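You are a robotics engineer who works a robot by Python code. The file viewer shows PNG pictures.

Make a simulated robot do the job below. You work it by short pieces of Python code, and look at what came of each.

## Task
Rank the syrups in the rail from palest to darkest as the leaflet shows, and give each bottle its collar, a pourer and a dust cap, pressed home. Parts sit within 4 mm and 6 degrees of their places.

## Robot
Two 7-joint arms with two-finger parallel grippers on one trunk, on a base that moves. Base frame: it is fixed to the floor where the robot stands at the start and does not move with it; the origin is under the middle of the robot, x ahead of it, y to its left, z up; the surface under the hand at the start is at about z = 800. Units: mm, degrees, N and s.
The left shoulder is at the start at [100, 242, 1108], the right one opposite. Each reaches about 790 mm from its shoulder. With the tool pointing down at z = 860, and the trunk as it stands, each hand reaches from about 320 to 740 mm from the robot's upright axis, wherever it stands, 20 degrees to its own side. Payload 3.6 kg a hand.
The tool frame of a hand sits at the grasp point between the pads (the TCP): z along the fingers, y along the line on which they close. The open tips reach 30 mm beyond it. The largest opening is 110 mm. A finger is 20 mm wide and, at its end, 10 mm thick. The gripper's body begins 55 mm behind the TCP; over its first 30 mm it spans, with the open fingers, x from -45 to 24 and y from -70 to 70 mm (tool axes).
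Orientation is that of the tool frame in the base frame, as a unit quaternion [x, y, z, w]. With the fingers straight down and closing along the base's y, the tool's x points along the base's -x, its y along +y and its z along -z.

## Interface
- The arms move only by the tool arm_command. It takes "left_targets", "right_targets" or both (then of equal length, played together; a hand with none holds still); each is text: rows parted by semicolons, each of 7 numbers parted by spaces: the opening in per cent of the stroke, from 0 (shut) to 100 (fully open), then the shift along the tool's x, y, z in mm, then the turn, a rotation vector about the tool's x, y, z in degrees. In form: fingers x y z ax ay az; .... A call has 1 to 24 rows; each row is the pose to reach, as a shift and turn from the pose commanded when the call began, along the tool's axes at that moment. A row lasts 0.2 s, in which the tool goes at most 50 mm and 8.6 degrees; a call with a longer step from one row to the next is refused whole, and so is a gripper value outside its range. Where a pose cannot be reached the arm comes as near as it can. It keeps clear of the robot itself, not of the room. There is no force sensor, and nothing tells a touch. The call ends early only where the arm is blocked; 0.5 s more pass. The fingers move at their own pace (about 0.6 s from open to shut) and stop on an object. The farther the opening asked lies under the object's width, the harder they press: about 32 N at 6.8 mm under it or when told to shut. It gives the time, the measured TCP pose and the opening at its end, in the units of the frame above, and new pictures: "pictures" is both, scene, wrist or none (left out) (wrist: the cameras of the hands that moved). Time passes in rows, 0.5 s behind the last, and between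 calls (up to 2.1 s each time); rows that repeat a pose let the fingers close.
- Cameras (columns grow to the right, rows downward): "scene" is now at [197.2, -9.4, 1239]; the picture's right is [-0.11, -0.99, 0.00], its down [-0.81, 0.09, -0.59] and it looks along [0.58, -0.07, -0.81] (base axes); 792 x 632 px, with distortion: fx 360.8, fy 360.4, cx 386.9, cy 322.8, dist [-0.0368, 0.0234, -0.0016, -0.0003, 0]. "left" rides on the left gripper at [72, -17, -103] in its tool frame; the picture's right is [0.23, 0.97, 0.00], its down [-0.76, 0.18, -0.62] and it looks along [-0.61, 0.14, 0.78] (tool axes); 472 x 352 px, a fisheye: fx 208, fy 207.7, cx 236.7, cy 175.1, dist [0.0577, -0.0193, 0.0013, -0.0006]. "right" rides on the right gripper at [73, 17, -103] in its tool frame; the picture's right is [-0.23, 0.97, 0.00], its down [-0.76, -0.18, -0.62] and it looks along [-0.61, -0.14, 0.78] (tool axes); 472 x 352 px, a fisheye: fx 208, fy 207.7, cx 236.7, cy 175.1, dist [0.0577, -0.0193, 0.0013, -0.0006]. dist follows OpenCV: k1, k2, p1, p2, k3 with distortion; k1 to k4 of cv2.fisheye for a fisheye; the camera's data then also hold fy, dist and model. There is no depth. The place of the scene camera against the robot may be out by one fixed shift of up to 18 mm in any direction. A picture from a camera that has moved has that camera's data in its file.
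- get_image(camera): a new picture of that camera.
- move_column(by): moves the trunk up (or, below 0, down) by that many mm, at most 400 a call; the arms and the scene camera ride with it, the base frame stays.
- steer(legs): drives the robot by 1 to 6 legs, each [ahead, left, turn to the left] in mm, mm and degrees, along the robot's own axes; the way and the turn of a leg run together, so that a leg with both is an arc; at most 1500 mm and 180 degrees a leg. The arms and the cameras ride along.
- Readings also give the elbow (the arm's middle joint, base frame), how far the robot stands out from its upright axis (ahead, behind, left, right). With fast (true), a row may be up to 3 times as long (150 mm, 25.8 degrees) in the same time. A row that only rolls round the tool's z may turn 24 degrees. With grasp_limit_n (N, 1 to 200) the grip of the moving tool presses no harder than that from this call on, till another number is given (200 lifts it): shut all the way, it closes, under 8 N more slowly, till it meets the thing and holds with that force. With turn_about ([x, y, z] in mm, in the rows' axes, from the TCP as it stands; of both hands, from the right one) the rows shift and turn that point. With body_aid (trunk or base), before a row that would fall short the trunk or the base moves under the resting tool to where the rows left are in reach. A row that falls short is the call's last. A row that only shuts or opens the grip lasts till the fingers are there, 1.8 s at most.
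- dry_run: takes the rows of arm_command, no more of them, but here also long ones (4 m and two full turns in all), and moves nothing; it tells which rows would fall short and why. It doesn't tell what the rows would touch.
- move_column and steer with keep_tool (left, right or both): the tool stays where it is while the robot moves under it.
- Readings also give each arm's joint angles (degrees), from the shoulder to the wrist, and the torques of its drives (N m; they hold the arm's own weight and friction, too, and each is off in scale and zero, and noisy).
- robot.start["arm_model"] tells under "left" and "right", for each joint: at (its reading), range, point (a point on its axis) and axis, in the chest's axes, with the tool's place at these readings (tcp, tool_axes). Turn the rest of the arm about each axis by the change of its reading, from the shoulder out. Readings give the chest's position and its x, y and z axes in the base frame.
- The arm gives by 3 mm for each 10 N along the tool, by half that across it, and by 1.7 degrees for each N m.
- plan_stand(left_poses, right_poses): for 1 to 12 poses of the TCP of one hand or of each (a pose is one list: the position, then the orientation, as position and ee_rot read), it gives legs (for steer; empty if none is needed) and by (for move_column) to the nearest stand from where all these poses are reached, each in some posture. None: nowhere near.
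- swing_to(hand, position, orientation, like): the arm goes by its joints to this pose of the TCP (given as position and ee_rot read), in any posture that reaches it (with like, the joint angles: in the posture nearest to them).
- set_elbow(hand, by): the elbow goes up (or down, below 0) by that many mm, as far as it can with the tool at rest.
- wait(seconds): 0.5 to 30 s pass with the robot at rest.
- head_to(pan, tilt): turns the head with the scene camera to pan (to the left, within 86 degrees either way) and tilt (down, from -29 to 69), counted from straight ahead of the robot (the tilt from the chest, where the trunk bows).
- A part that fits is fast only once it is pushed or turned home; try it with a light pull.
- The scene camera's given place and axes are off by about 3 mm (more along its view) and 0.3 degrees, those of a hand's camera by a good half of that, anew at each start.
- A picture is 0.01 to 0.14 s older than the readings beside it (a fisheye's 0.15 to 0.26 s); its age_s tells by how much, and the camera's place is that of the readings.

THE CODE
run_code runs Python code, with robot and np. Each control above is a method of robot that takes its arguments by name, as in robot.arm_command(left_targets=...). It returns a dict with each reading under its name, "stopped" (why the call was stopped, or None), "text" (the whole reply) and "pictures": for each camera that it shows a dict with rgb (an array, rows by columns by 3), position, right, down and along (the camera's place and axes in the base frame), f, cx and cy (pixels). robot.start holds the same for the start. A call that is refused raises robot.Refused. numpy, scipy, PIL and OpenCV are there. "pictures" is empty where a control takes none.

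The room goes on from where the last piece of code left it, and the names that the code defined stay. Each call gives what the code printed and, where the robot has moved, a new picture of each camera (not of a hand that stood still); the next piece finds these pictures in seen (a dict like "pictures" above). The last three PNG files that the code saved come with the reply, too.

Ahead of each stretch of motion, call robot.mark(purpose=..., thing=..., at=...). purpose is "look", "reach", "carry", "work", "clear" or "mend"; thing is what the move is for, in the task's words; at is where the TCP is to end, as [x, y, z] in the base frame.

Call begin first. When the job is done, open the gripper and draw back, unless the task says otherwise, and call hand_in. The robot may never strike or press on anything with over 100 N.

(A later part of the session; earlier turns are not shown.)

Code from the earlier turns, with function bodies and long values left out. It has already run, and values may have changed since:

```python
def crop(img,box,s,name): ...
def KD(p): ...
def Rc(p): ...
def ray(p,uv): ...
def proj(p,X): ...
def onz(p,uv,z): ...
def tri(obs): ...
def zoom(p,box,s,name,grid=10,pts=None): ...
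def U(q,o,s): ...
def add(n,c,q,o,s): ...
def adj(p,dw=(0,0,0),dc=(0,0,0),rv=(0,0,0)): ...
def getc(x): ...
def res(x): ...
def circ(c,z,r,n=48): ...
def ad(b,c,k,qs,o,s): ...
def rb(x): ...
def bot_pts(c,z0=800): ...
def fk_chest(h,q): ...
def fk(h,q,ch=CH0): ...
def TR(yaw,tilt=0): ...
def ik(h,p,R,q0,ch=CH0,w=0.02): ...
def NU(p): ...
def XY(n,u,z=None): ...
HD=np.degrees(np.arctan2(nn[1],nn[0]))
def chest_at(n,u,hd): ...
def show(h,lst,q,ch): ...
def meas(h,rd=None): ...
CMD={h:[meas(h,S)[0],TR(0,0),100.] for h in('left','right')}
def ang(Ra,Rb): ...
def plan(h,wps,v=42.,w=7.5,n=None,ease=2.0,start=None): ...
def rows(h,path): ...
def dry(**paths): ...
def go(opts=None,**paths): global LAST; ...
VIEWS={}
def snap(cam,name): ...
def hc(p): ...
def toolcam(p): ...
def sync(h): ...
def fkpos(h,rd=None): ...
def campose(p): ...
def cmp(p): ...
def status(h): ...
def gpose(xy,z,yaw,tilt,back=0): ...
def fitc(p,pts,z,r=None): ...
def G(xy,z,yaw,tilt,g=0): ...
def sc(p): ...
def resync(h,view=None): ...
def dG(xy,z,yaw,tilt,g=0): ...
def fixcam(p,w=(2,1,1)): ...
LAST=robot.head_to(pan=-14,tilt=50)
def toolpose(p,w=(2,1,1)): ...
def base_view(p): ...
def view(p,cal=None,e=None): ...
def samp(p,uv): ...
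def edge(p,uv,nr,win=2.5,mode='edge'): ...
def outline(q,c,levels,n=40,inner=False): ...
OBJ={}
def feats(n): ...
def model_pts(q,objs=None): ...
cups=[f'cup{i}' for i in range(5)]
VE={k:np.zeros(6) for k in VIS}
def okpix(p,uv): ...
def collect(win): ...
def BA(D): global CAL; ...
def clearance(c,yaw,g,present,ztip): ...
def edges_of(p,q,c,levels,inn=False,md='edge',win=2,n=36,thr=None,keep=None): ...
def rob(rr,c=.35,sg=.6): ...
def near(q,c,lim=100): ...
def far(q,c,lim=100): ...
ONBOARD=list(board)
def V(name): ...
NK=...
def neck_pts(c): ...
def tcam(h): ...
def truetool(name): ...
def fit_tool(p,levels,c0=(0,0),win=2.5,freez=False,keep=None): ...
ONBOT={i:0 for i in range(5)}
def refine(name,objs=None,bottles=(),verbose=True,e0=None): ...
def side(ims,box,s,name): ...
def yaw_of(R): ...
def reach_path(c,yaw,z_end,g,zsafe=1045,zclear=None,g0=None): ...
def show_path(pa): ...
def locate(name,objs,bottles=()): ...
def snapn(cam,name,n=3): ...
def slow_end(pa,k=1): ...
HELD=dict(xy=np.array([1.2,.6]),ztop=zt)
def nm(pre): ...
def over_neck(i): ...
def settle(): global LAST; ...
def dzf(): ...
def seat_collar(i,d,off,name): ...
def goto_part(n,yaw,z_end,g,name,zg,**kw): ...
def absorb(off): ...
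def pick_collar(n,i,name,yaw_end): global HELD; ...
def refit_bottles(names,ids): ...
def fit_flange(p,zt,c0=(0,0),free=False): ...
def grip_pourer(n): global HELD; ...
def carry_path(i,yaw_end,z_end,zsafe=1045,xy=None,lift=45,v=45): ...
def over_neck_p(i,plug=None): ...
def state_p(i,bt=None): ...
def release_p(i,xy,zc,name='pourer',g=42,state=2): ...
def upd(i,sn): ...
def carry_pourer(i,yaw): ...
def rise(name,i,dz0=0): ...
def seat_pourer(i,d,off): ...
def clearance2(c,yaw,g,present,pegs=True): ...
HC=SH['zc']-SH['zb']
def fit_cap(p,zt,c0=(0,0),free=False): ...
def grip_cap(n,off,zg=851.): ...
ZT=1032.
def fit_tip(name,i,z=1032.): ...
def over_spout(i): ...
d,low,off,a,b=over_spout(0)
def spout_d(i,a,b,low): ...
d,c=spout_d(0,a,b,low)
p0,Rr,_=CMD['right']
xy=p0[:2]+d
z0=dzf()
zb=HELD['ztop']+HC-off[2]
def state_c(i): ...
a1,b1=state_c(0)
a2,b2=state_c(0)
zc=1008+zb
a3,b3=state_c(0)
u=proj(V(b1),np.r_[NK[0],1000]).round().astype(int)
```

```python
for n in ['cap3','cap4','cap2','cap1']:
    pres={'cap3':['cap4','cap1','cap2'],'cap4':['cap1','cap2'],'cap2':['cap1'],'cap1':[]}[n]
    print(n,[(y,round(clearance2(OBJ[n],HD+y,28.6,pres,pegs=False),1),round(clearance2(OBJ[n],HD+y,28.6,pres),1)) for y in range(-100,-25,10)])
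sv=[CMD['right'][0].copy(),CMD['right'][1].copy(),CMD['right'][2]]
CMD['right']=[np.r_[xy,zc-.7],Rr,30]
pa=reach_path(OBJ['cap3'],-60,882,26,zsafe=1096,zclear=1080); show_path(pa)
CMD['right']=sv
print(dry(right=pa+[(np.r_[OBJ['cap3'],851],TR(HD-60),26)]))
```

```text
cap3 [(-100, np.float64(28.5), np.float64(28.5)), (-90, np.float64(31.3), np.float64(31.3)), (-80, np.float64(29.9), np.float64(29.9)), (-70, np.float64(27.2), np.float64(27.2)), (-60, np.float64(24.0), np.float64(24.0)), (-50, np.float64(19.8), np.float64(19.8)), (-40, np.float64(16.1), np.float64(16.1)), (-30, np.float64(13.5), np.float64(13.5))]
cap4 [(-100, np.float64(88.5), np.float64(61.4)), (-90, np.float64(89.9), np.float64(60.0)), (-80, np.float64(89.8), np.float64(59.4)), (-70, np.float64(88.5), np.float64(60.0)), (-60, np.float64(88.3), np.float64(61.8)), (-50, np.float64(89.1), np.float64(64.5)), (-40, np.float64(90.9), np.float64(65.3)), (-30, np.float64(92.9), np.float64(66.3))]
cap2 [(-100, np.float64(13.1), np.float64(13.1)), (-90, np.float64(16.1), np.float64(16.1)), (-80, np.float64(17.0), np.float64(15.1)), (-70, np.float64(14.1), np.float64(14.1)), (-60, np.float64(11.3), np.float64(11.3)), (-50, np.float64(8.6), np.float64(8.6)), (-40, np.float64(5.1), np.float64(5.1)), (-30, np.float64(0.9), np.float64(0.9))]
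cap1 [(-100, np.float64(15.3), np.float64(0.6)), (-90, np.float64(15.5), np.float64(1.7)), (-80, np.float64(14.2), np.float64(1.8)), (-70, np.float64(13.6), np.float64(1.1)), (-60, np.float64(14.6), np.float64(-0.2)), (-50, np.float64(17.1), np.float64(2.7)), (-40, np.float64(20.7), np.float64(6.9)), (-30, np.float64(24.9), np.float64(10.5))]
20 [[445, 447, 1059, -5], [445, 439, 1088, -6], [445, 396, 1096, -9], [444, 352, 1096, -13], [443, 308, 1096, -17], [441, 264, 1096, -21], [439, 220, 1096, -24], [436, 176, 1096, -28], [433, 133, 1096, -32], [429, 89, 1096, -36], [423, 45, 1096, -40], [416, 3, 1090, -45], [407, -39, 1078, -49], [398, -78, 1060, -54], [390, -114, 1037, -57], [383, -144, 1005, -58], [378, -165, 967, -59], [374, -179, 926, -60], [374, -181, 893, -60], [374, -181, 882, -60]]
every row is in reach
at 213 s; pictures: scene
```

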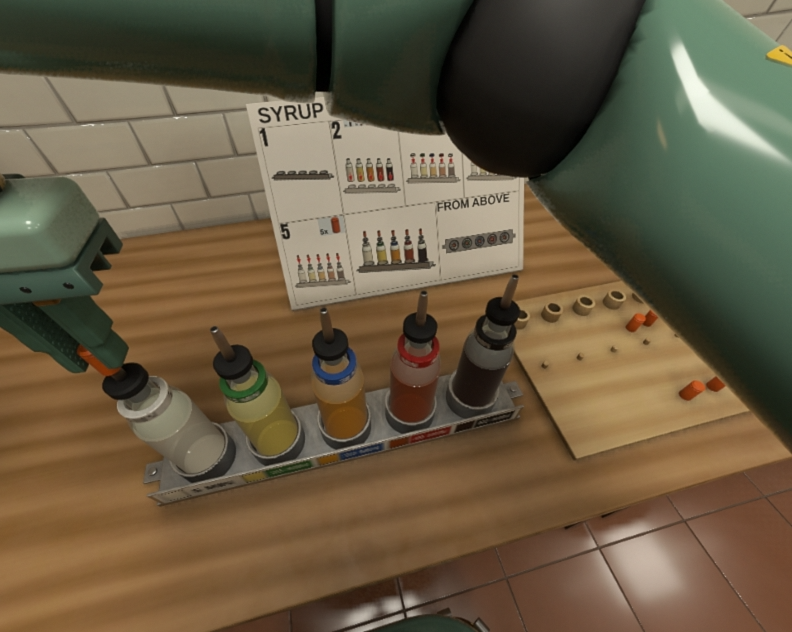

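```python
def release_c(i,xy,zc,g=32):
    Rr=CMD['right'][1]
    robot.mark(purpose="clear",thing="dust cap",at=[*xy.round(1),round(zc-.7)])
    go(right=[(np.r_[xy,zc+1],Rr,0),(np.r_[xy,zc-.7],Rr,0),(np.r_[xy,zc-.7],Rr,0),(np.r_[xy,zc-.7],Rr,g)]); ONBOT[i]=3
    assert LAST['right_finger_gap']>28
release_c(0,xy,zc)
off=goto_part('cap3',-60,882,26,'dust cap',851,zsafe=1096,zclear=1082)
b=nm('s'); s=snapn('scene',b,2); q=refine(b,cups,[1,2,3,4],e0=VE['s18'].copy())
u=proj(q,np.r_[NK[0],1000]).round().astype(int); zoom(s,(u[0]-60,u[1]-60,u[0]+60,u[1]+65),7,'b.png',pts=proj(q,np.vstack([circ(NK[0]+[.55,.3],1035.5,7.68,24),circ(NK[0]+[.55,.3],1008,7.68,24),circ(NK[0]+[.55,.3],990.5,15.65,24)])))
```

```text
["right joints allow a turn about the tool's z of: [320.0, -50.0]"]
right t 213.9 fk [ 578.65  256.74 1049.51] -cmd [1.64 2.34 1.5 ] read-cmd [1.99 1.59 0.39] rot err [-0.1   0.11 -0.15] gap 34.6 q [120.4, -15.5, -84.4, 71.5, -114.0, 118.4, -126.0]
20 [[445, 447, 1059, -5], [445, 440, 1089, -6], [445, 397, 1096, -9], [444, 353, 1096, -13], [443, 309, 1096, -17], [441, 265, 1096, -21], [439, 221, 1096, -24], [436, 177, 1096, -28], [433, 133, 1096, -32], [429, 90, 1096, -36], [423, 46, 1096, -40], [416, 3, 1090, -45], [407, -38, 1078, -49], [398, -78, 1060, -54], [390, -114, 1037, -57], [383, -143, 1005, -58], [378, -165, 967, -59], [374, -179, 926, -60], [374, -181, 893, -60], [374, -181, 882, -60]]
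every row is in reach
["right joints allow a turn about the tool's z of: [330.0, -40.0]"]
right t 218.4 fk [ 284.62 -303.4   884.32] -cmd [2.   0.99 2.32] read-cmd [2.48 0.99 2.1 ] rot err [-0.01  0.3   0.14] gap 28.9 q [120.1, 102.9, -111.2, 123.6, -130.0, 107.7, -132.9]
R178 pose fix [-1.56 -0.8  -0.85 -0.01 -0.04 -0.03] n 74 med 0.1
true [ 282.9  -303.75  882.81] off [0.28 0.64 0.81] rot [-0.03  0.23  0.2 ]
s179 pose fix [ 0.8   1.6  -0.4  -0.03 -0.04  0.04] n 219 med 0.1
at 219 s; pictures: scene, right, a.png, b.png
```

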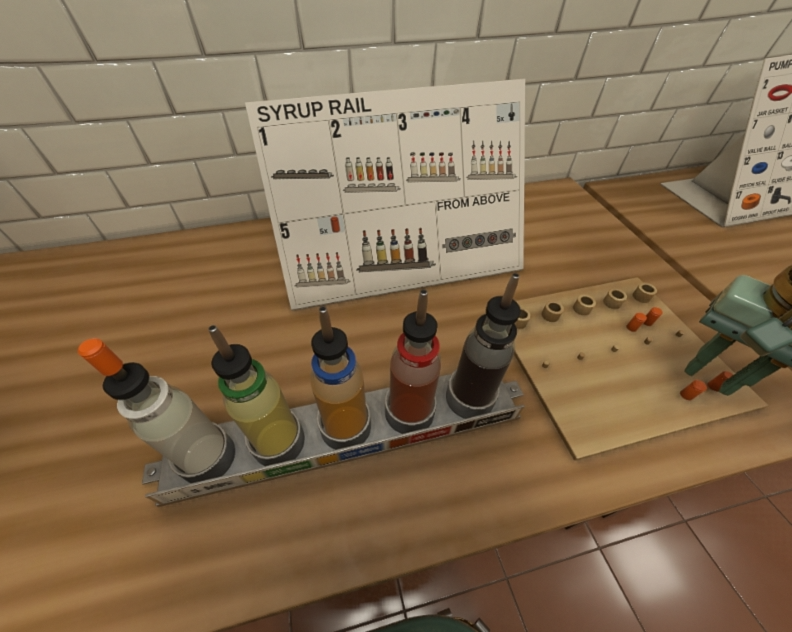

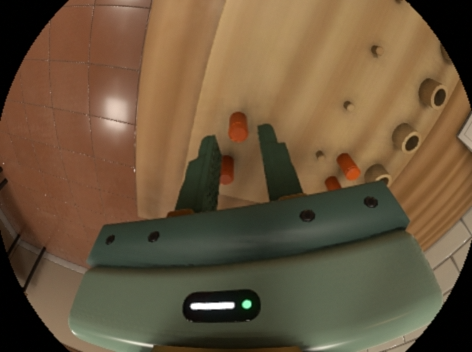

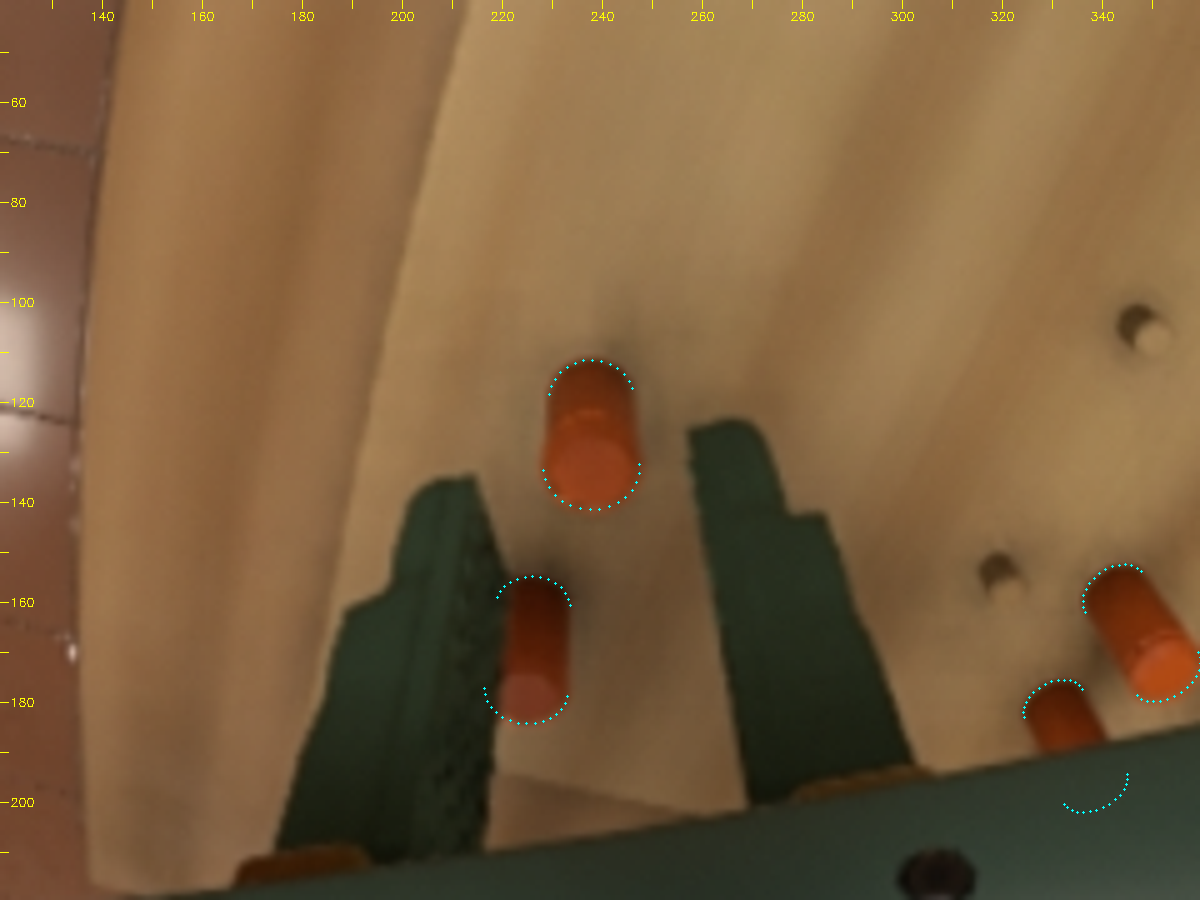

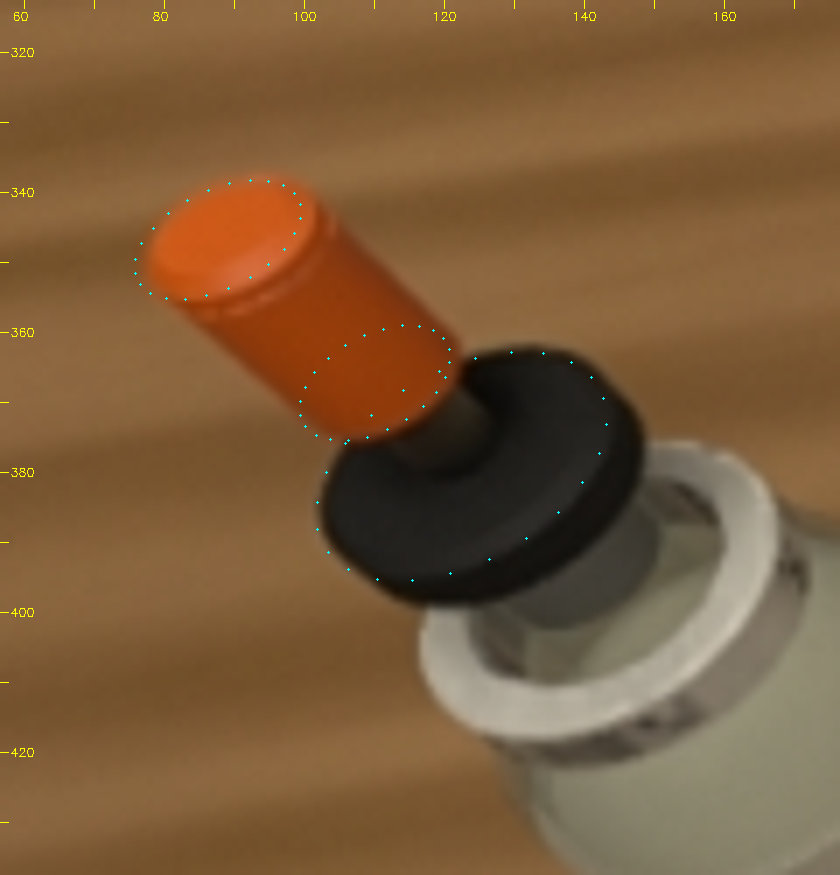

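```python
def cap_to(n,off,i,yaw):
    of=grip_cap(n,off); assert 13.5<LAST['right_finger_gap']<17
    zh=ZT+7+HELD['ztop']+HC
    pa=carry_path(i,yaw,zh,zsafe=1096); show_path(pa); e=pa[-1]
    t=dry(right=pa+[(e[0]-[0,0,42],e[1],0)]); print(t); assert t.startswith('every')
    # held cap and finger tips must clear every spout on the way
    P=np.array([CMD['right'][0]]+[p for p,_,_ in pa]); P=np.vstack([np.linspace(P[k],P[k+1],10) for k in range(len(P)-1)])
    for j in range(5):
        m=np.linalg.norm(P[:,:2]-NK[j],axis=1)<55
        if m.any(): c_=(P[m,2]-HELD['ztop']-HC).min()-(ZT if ONBOT[j]<3 else 1036); print('clear',j,round(c_,1)); assert c_>5
    robot.mark(purpose="carry",thing="dust cap",at=[*NK[i].round(1),1049])
    go(right=pa); settle()
    d,low,off,a,b=over_spout(i); d,c=spout_d(i,a,b,low)
    return d,off,a,b
d,off,a,b=cap_to('cap3',off,1,-25)
```

```text
["right joints allow a turn about the tool's z of: [320.0, -40.0]"]
right t 220.7 fk [ 284.86 -304.58  852.18] -cmd [ 2.25 -0.19  1.18] read-cmd [ 2.38  0.09 -0.4 ] rot err [-0.06  0.23  0.26] gap 15.0 q [117.8, 102.0, -115.8, 122.3, -129.1, 99.1, -128.9]
R180 pose fix [-1.84 -0.45 -0.6  -0.   -0.05 -0.01] n 18 med 0.13
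true [ 282.63 -304.56  850.94] off [ 0.02 -0.17 -0.06] rot [0.   0.24 0.2 ]
ztop 13.420394078322374 held [-0.03  0.12 -0.  ] free [ 0.85  0.42 -1.74] from board [ 0.17  0.07 13.42]
19 [[374, -181, 859, -60], [374, -181, 885, -60], [375, -177, 925, -60], [378, -163, 965, -58], [382, -141, 1001, -56], [387, -114, 1033, -53], [394, -80, 1057, -50], [401, -43, 1076, -48], [409, -3, 1089, -45], [415, 38, 1096, -43], [421, 80, 1096, -40], [427, 122, 1096, -37], [432, 164, 1096, -34], [437, 207, 1096, -31], [441, 249, 1096, -29], [444, 291, 1096, -27], [445, 331, 1094, -26], [445, 355, 1083, -25], [445, 362, 1080, -25]]
every row is in reach
clear 1 7.0
clear 2 20.7
clear 3 23.1
clear 4 23.0
["right joints allow a turn about the tool's z of: [300.0, -70.0]"]
right t 224.9 fk [ 548.45  176.72 1080.91] -cmd [2.43 0.87 1.01] read-cmd [ 1.38  1.95 -1.31] rot err [-0.18  0.15 -0.07] gap 15.0 q [122.1, 0.1, -80.9, 88.6, -113.5, 123.3, -106.0]
R181 pose fix [-0.73  0.75 -0.46  0.03  0.06  0.  ] n 186 med 0.19
true [ 547.22  177.82 1079.13] off [ 1.2   1.97 -0.78] rot [-0.19  0.13  0.05]
s182 pose fix [0.64 2.42 0.07 0.01 0.03 0.02] n 306 med 0.1
held [ 0.14  0.14 -0.  ] [-0.03  0.12]
cap bottom [ 547.18  177.82 1038.22] d [-1.05 -1.9 ]
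flange wrist [ 0.51 -0.1 ] scene [0.54 0.1 ]
d [-0.54 -1.93]
at 225 s; pictures: scene, right, a.png, b.png, c.png
```

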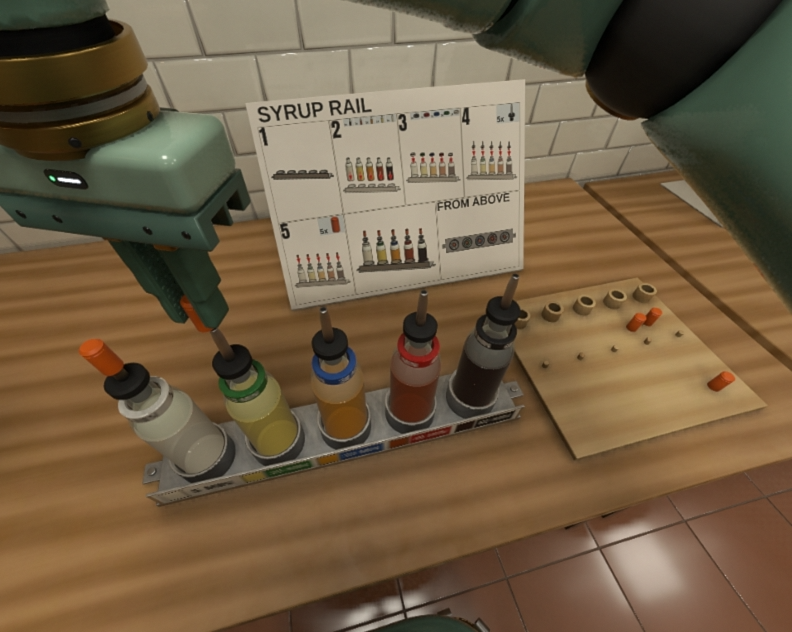

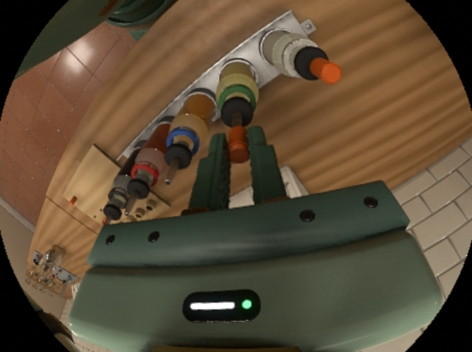

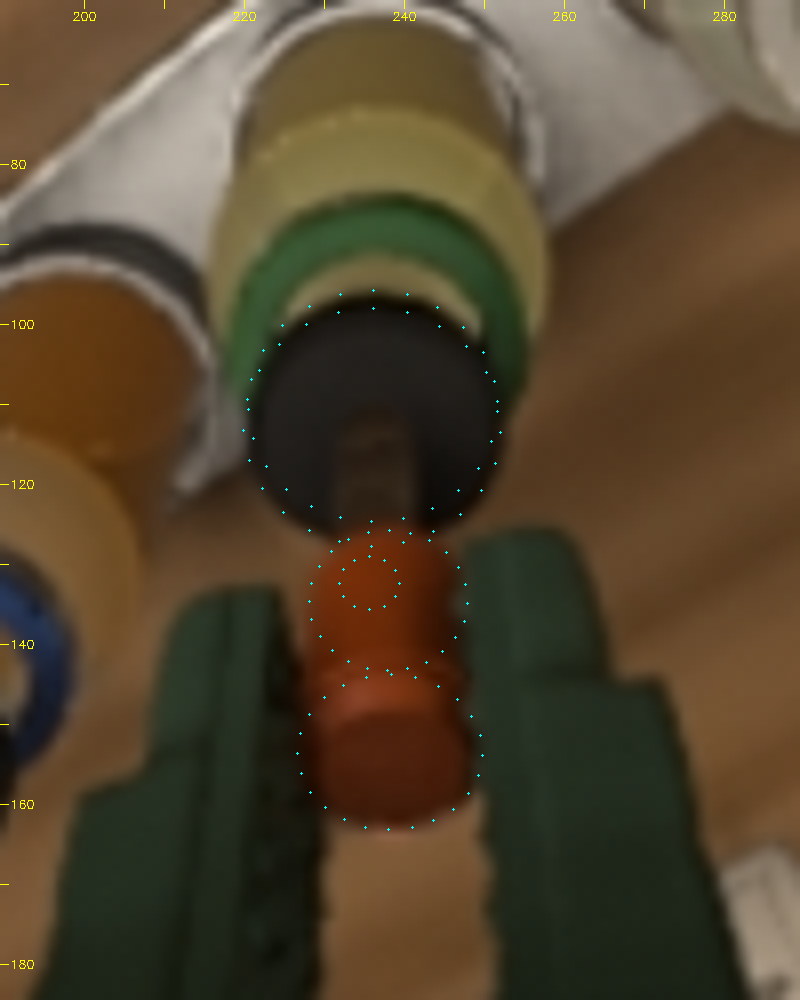

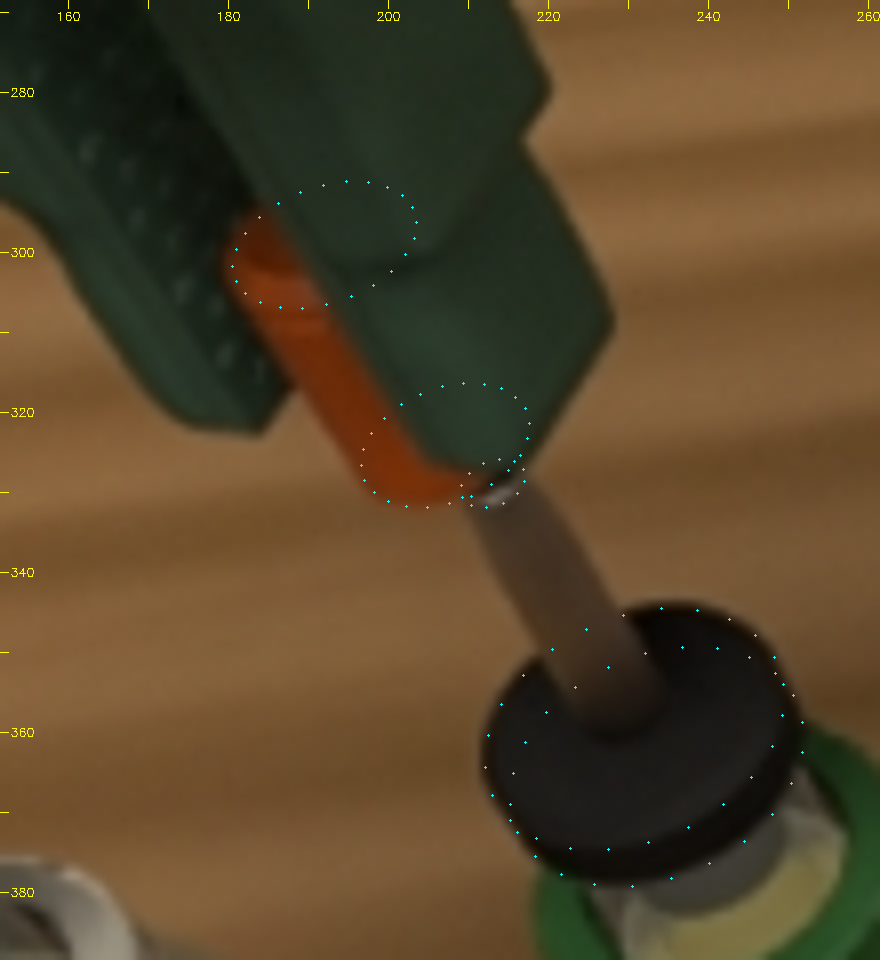

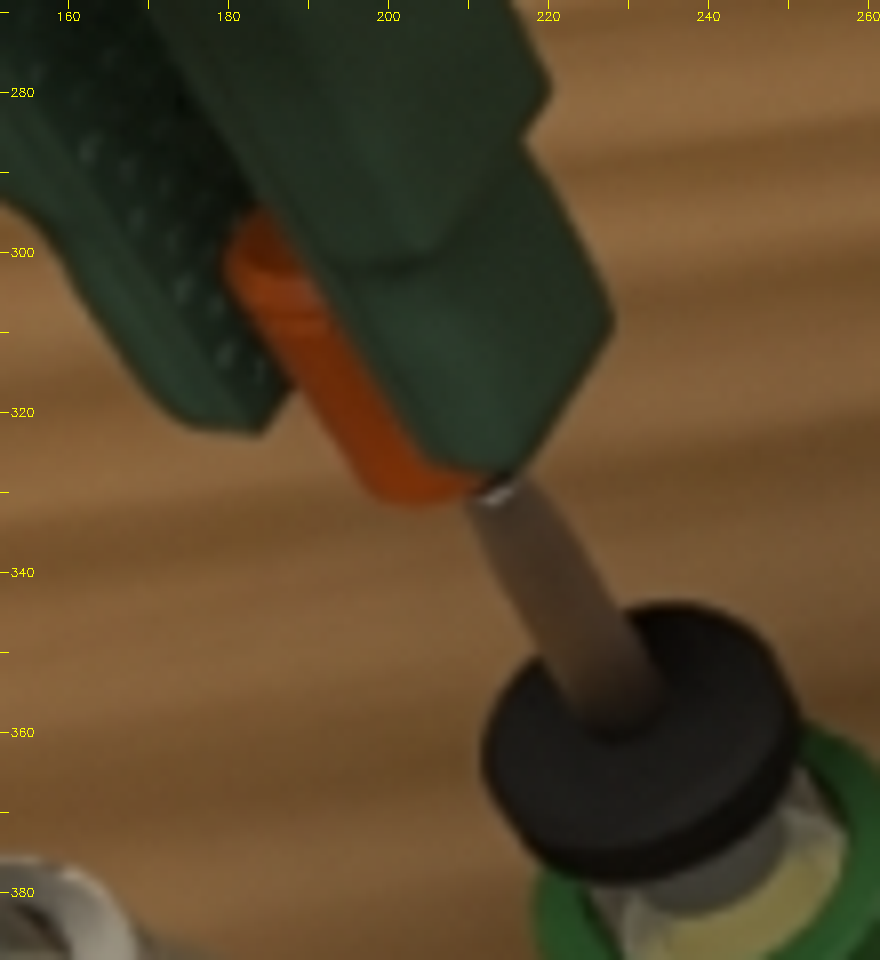

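```python
def seat_cap(i,d,off):
    p0,Rr,_=CMD['right']; xy=p0[:2]+d; z0=dzf(); zb=HELD['ztop']+HC-off[2]
    go(right=[(np.r_[xy,p0[2]-1.5],Rr,0)]+[(np.r_[xy,z+zb],Rr,0) for z in(1034,1030,1026)])
    print('catch',dzf()-z0); assert dzf()-z0<2.2
    robot.mark(purpose="work",thing="dust cap",at=[*NK[i].round(1),1049])
    go(right=[(np.r_[xy,z+zb],Rr,0) for z in(1019,1011,1004,999.3,999.3)]); print('press',dzf()-z0)
    a2,b2=state_c(i)
    zc=1008+zb
    go(right=[(np.r_[xy,zc+z],Rr,0) for z in(-1,4.5,4.5)]); print('pull',dzf()-z0)
    a3,b3=state_c(i)
    r=rise(b3,i)-rise(b2,i); print('bottle rose',r)
    side([VIEWS[a2],VIEWS[a3]],(200,75,280,195),6,'c.png')
    u=proj(V(b2),np.r_[NK[i],1000]).round().astype(int); side([VIEWS[b2],VIEWS[b3]],(u[0]-60,u[1]-60,u[0]+60,u[1]+65),6,'b.png')
    return xy,zc,r
xy,zc,r=seat_cap(1,d,off)
```

```text
["right joints allow a turn about the tool's z of: [300.0, -70.0]"]
right t 226.5 fk [ 547.39  174.85 1069.14] -cmd [1.91 0.94 1.45] read-cmd [ 1.82  1.99 -0.09] rot err [-0.21  0.12 -0.08] gap 15.0 q [120.7, 0.7, -81.4, 90.3, -114.0, 122.1, -104.6]
catch 0.8416369725580353
["right joints allow a turn about the tool's z of: [300.0, -70.0]"]
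right t 227.7 fk [ 545.42  175.18 1048.95] -cmd [-0.06  1.26  7.97] read-cmd [2.82 1.39 6.51] rot err [ 0.15 -0.28 -0.13] gap 15.0 q [118.2, 1.3, -82.2, 92.4, -115.1, 119.7, -102.3]
press 7.385432118416247
R183 pose fix [-0.44 -0.37 -0.08 -0.05 -0.01 -0.06] n 159 med 0.12
true [ 546.09  174.89 1048.21] off [0.6  0.98 7.22] rot [ 0.1  -0.26 -0.01]
held [ 0.25  0.11 -0.  ] [-0.03  0.12] cap top z 1034.784625910449
["right joints allow a turn about the tool's z of: [300.0, -70.0]"]
right t 228.5 fk [ 547.44  175.48 1052.53] -cmd [ 1.96  1.56 -1.66] read-cmd [ 2.92  1.49 -1.29] rot err [-0.03 -0.04  0.05] gap 15.0 q [119.0, 1.0, -82.2, 91.9, -114.5, 120.1, -102.8]
pull -1.6336631028775628
R185 pose fix [-0.93 -0.49 -2.88  0.04  0.02  0.03] n 158 med 0.17
true [ 546.51  175.18 1049.75] off [ 1.03  1.27 -4.43] rot [-0.01 -0.04  0.02]
held [ 0.28  0.02 -0.  ] [-0.03  0.12] cap top z 1036.334086497316
bottle rose 4.03
at 229 s; pictures: scene, right, c.png, b.png
```

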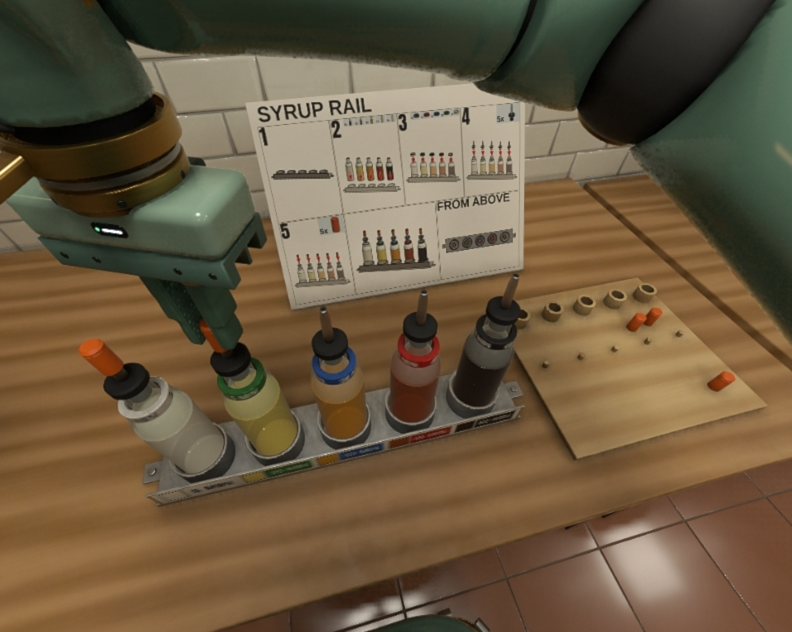

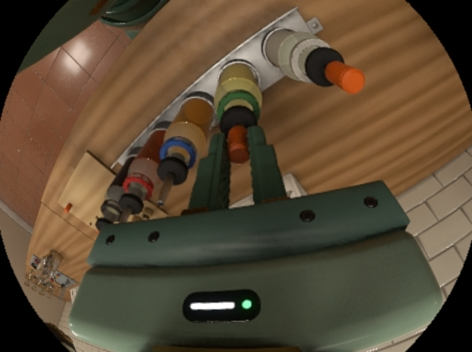

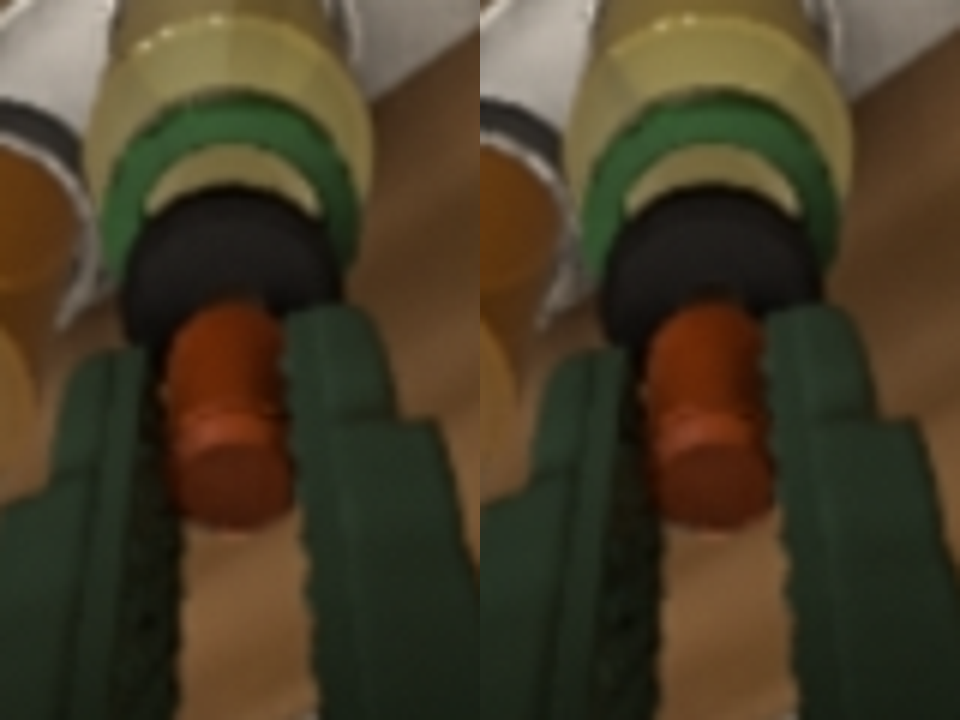

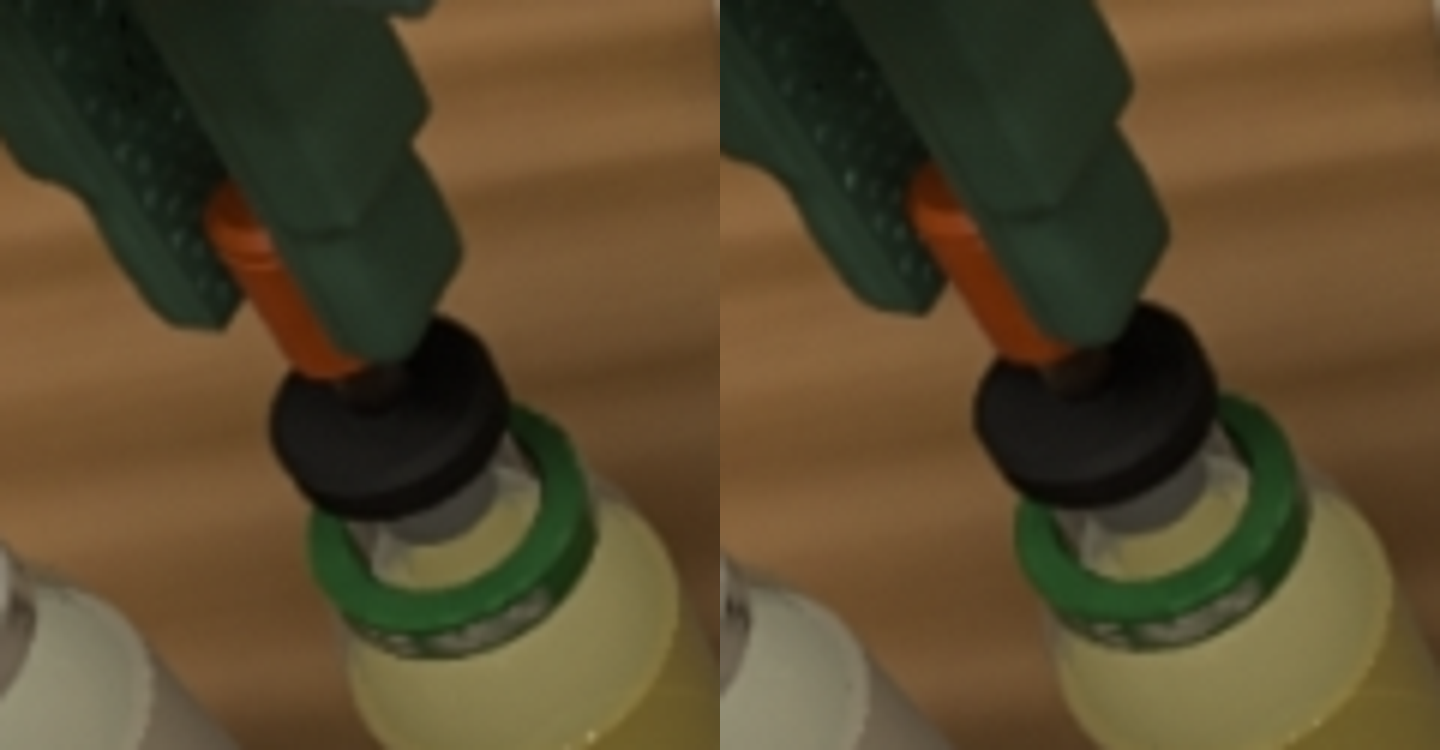

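```python
release_c(1,xy,zc-.5)
off=goto_part('cap4',-62,882,26,'dust cap',851,zsafe=1096,zclear=1082)
b=nm('s'); s=snapn('scene',b,2); q=refine(b,cups,[2,3,4],e0=VE['s18'].copy())
zoom(s,(60,290,300,430),6,'b.png')
```

```text
["right joints allow a turn about the tool's z of: [300.0, -70.0]"]
right t 229.6 fk [ 547.71  174.79 1048.77] -cmd [2.22 0.88 0.29] read-cmd [ 1.12  1.59 -0.79] rot err [ 0.06 -0.1  -0.09] gap 35.0 q [118.5, 1.2, -82.4, 92.3, -114.7, 119.6, -102.3]
19 [[445, 360, 1060, -25], [445, 353, 1089, -25], [445, 310, 1096, -28], [443, 266, 1096, -31], [440, 222, 1096, -34], [437, 178, 1096, -36], [433, 134, 1096, -39], [429, 90, 1096, -42], [424, 46, 1096, -45], [418, 3, 1093, -48], [412, -40, 1085, -51], [405, -82, 1073, -54], [398, -123, 1057, -57], [391, -161, 1036, -60], [385, -192, 1006, -61], [380, -213, 968, -62], [376, -227, 926, -62], [376, -228, 893, -62], [376, -228, 882, -62]]
every row is in reach
["right joints allow a turn about the tool's z of: [330.0, -30.0]"]
right t 233.8 fk [ 267.79 -348.63  882.04] -cmd [0.54 0.91 0.04] read-cmd [-0.85  0.24 -0.4 ] rot err [-0.03 -0.17  0.15] gap 29.8 q [125.1, 105.3, -114.3, 115.3, -131.5, 109.2, -141.9]
R187 pose fix [-0.87 -0.41 -0.62 -0.01 -0.02  0.01] n 73 med 0.1
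true [ 266.09 -348.95  881.27] off [-1.16  0.59 -0.73] rot [-0.01 -0.11  0.16]
s188 pose fix [ 0.77  1.57 -0.52 -0.03 -0.05  0.05] n 199 med 0.1
at 234 s; pictures: scene, right, a.png, b.png
```

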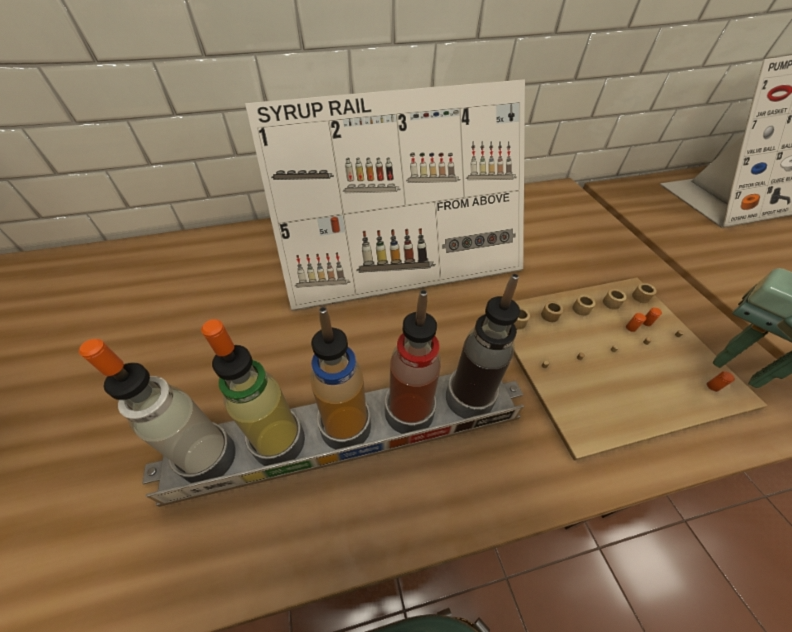

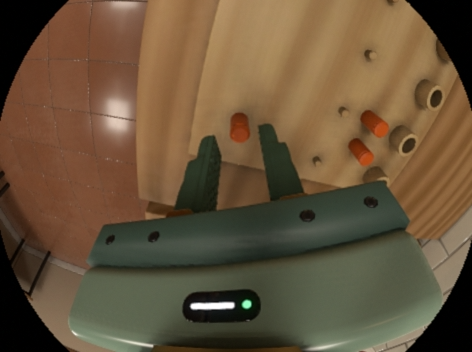

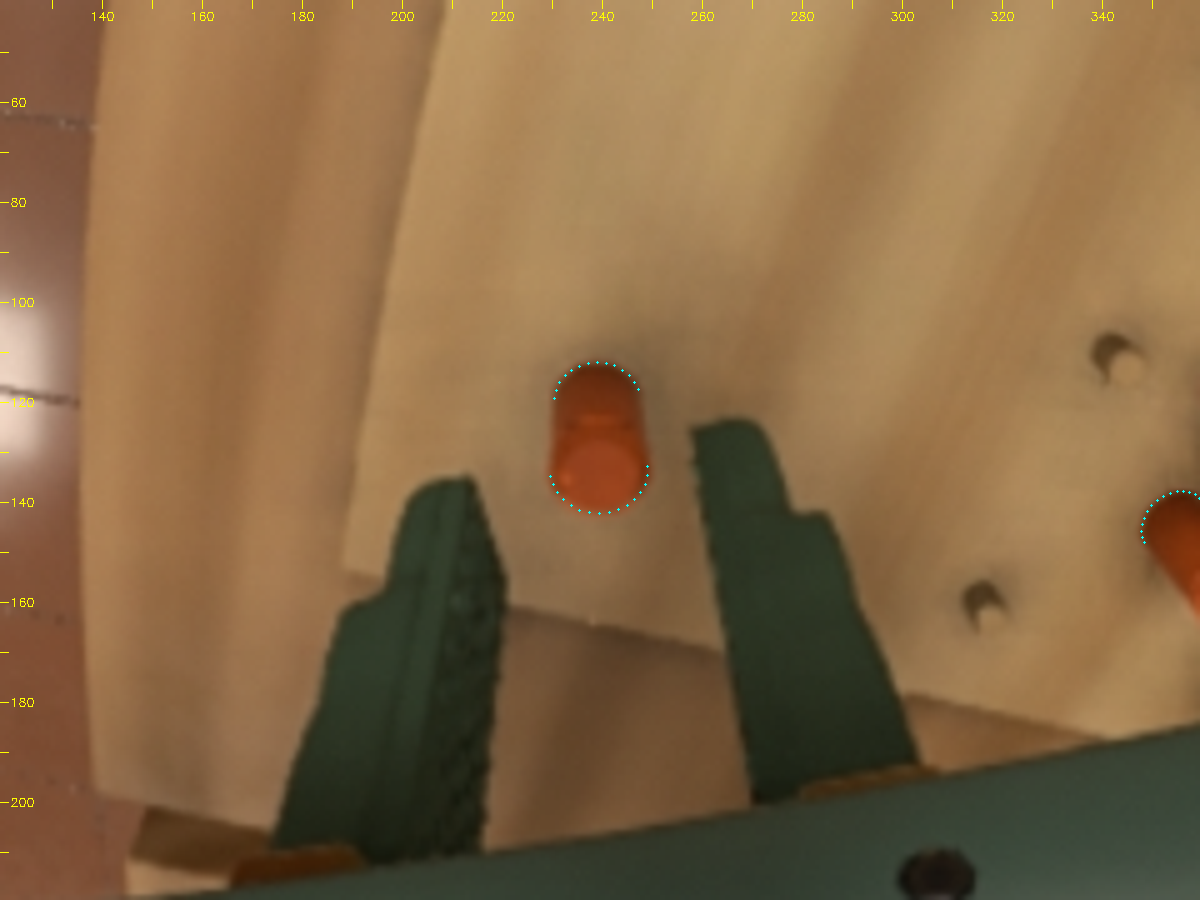

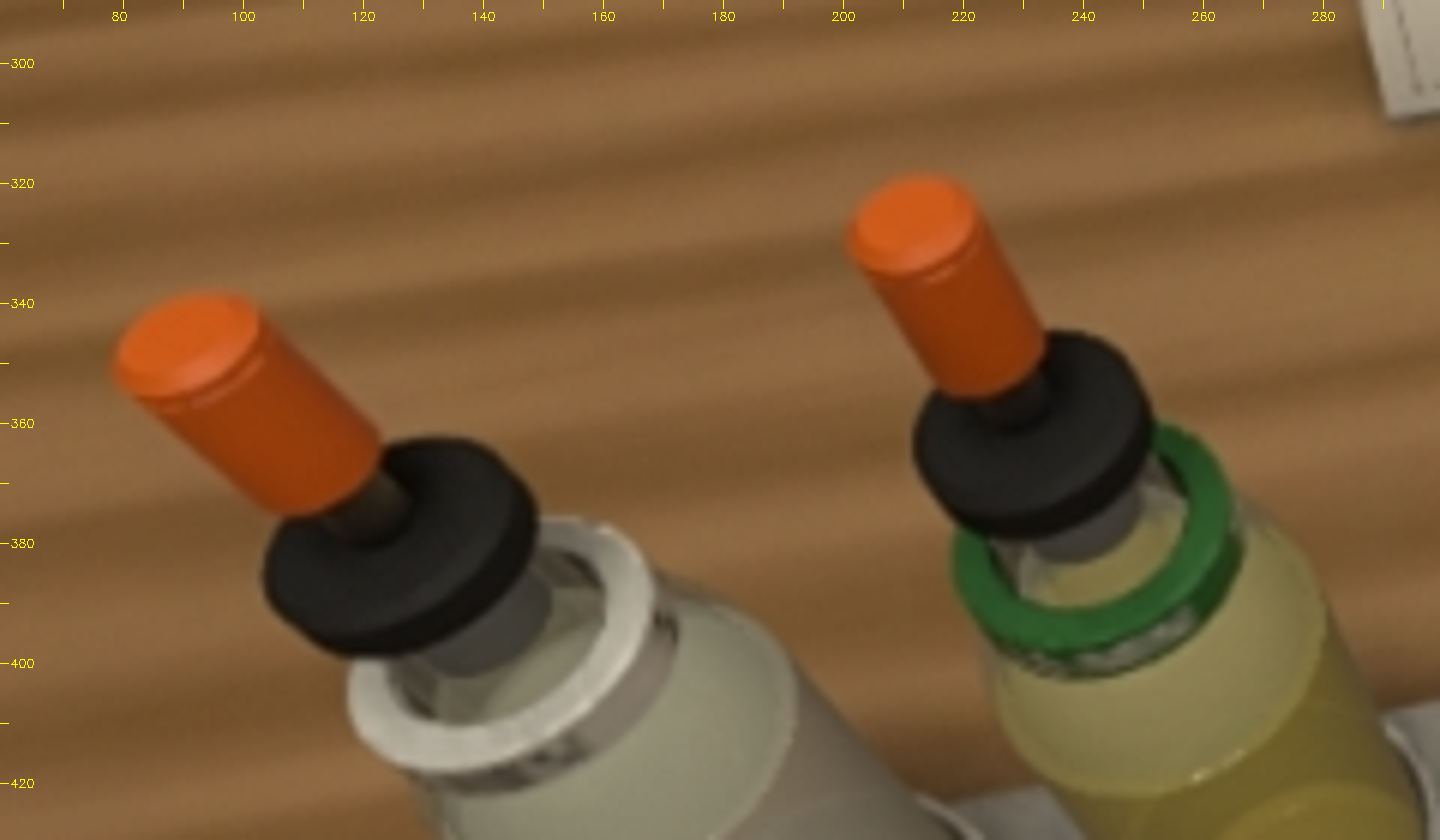

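```python
d,off,a,b=cap_to('cap4',off,2,-50)
```

```text
["right joints allow a turn about the tool's z of: [330.0, -30.0]"]
right t 236.2 fk [ 268.83 -349.7   851.85] -cmd [ 1.58 -0.16  0.85] read-cmd [ 1.65  0.54 -0.1 ] rot err [ 0.09 -0.05  0.08] gap 15.0 q [127.3, 104.7, -122.1, 113.9, -130.7, 102.4, -138.5]
R189 pose fix [-0.6  -0.36 -0.88 -0.   -0.02 -0.01] n 41 med 0.09
true [ 268.24 -349.82  850.71] off [ 0.99 -0.28 -0.29] rot [ 0.04 -0.06  0.1 ]
ztop 13.194009988124208 held [ 0.57  0.35 -0.  ] free [ 0.78  0.42 -0.38] from board [ 0.39 -0.96 13.19]
18 [[376, -228, 860, -62], [376, -228, 885, -62], [377, -225, 925, -62], [380, -211, 965, -61], [384, -190, 1002, -60], [389, -162, 1033, -60], [395, -126, 1055, -59], [400, -87, 1071, -58], [405, -46, 1083, -57], [410, -5, 1092, -56], [416, 37, 1096, -55], [422, 79, 1096, -54], [430, 121, 1096, -53], [437, 163, 1096, -52], [442, 206, 1096, -51], [444, 246, 1094, -50], [444, 269, 1083, -50], [444, 277, 1080, -50]]
every row is in reach
clear 2 7.0
clear 3 19.8
clear 4 23.3
["right joints allow a turn about the tool's z of: [280.0, -90.0]"]
right t 240.2 fk [ 517.06   97.35 1080.3 ] -cmd [2.79 1.08 0.62] read-cmd [ 4.13 -0.47  0.92] rot err [-0.01 -0.02 -0.08] gap 15.0 q [118.7, 15.2, -76.8, 103.3, -117.0, 128.9, -84.0]
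R190 pose fix [-0.64  0.12  0.21  0.01 -0.   -0.01] n 139 med 0.19
true [ 516.67   96.74 1080.52] off [2.41 0.47 0.84] rot [ 0.06  0.03 -0.06]
s191 pose fix [0.67 2.25 0.03 0.01 0.01 0.02] n 281 med 0.1
held [ 0.66  0.31 -0.  ] [0.57 0.35]
cap bottom [ 516.77   97.47 1039.84] d [-2.36 -0.55]
flange wrist [ 0.68 -0.07] scene [ 0.44 -0.06]
d [-1.76 -0.61]
at 241 s; pictures: scene, right, a.png, b.png, c.png
```

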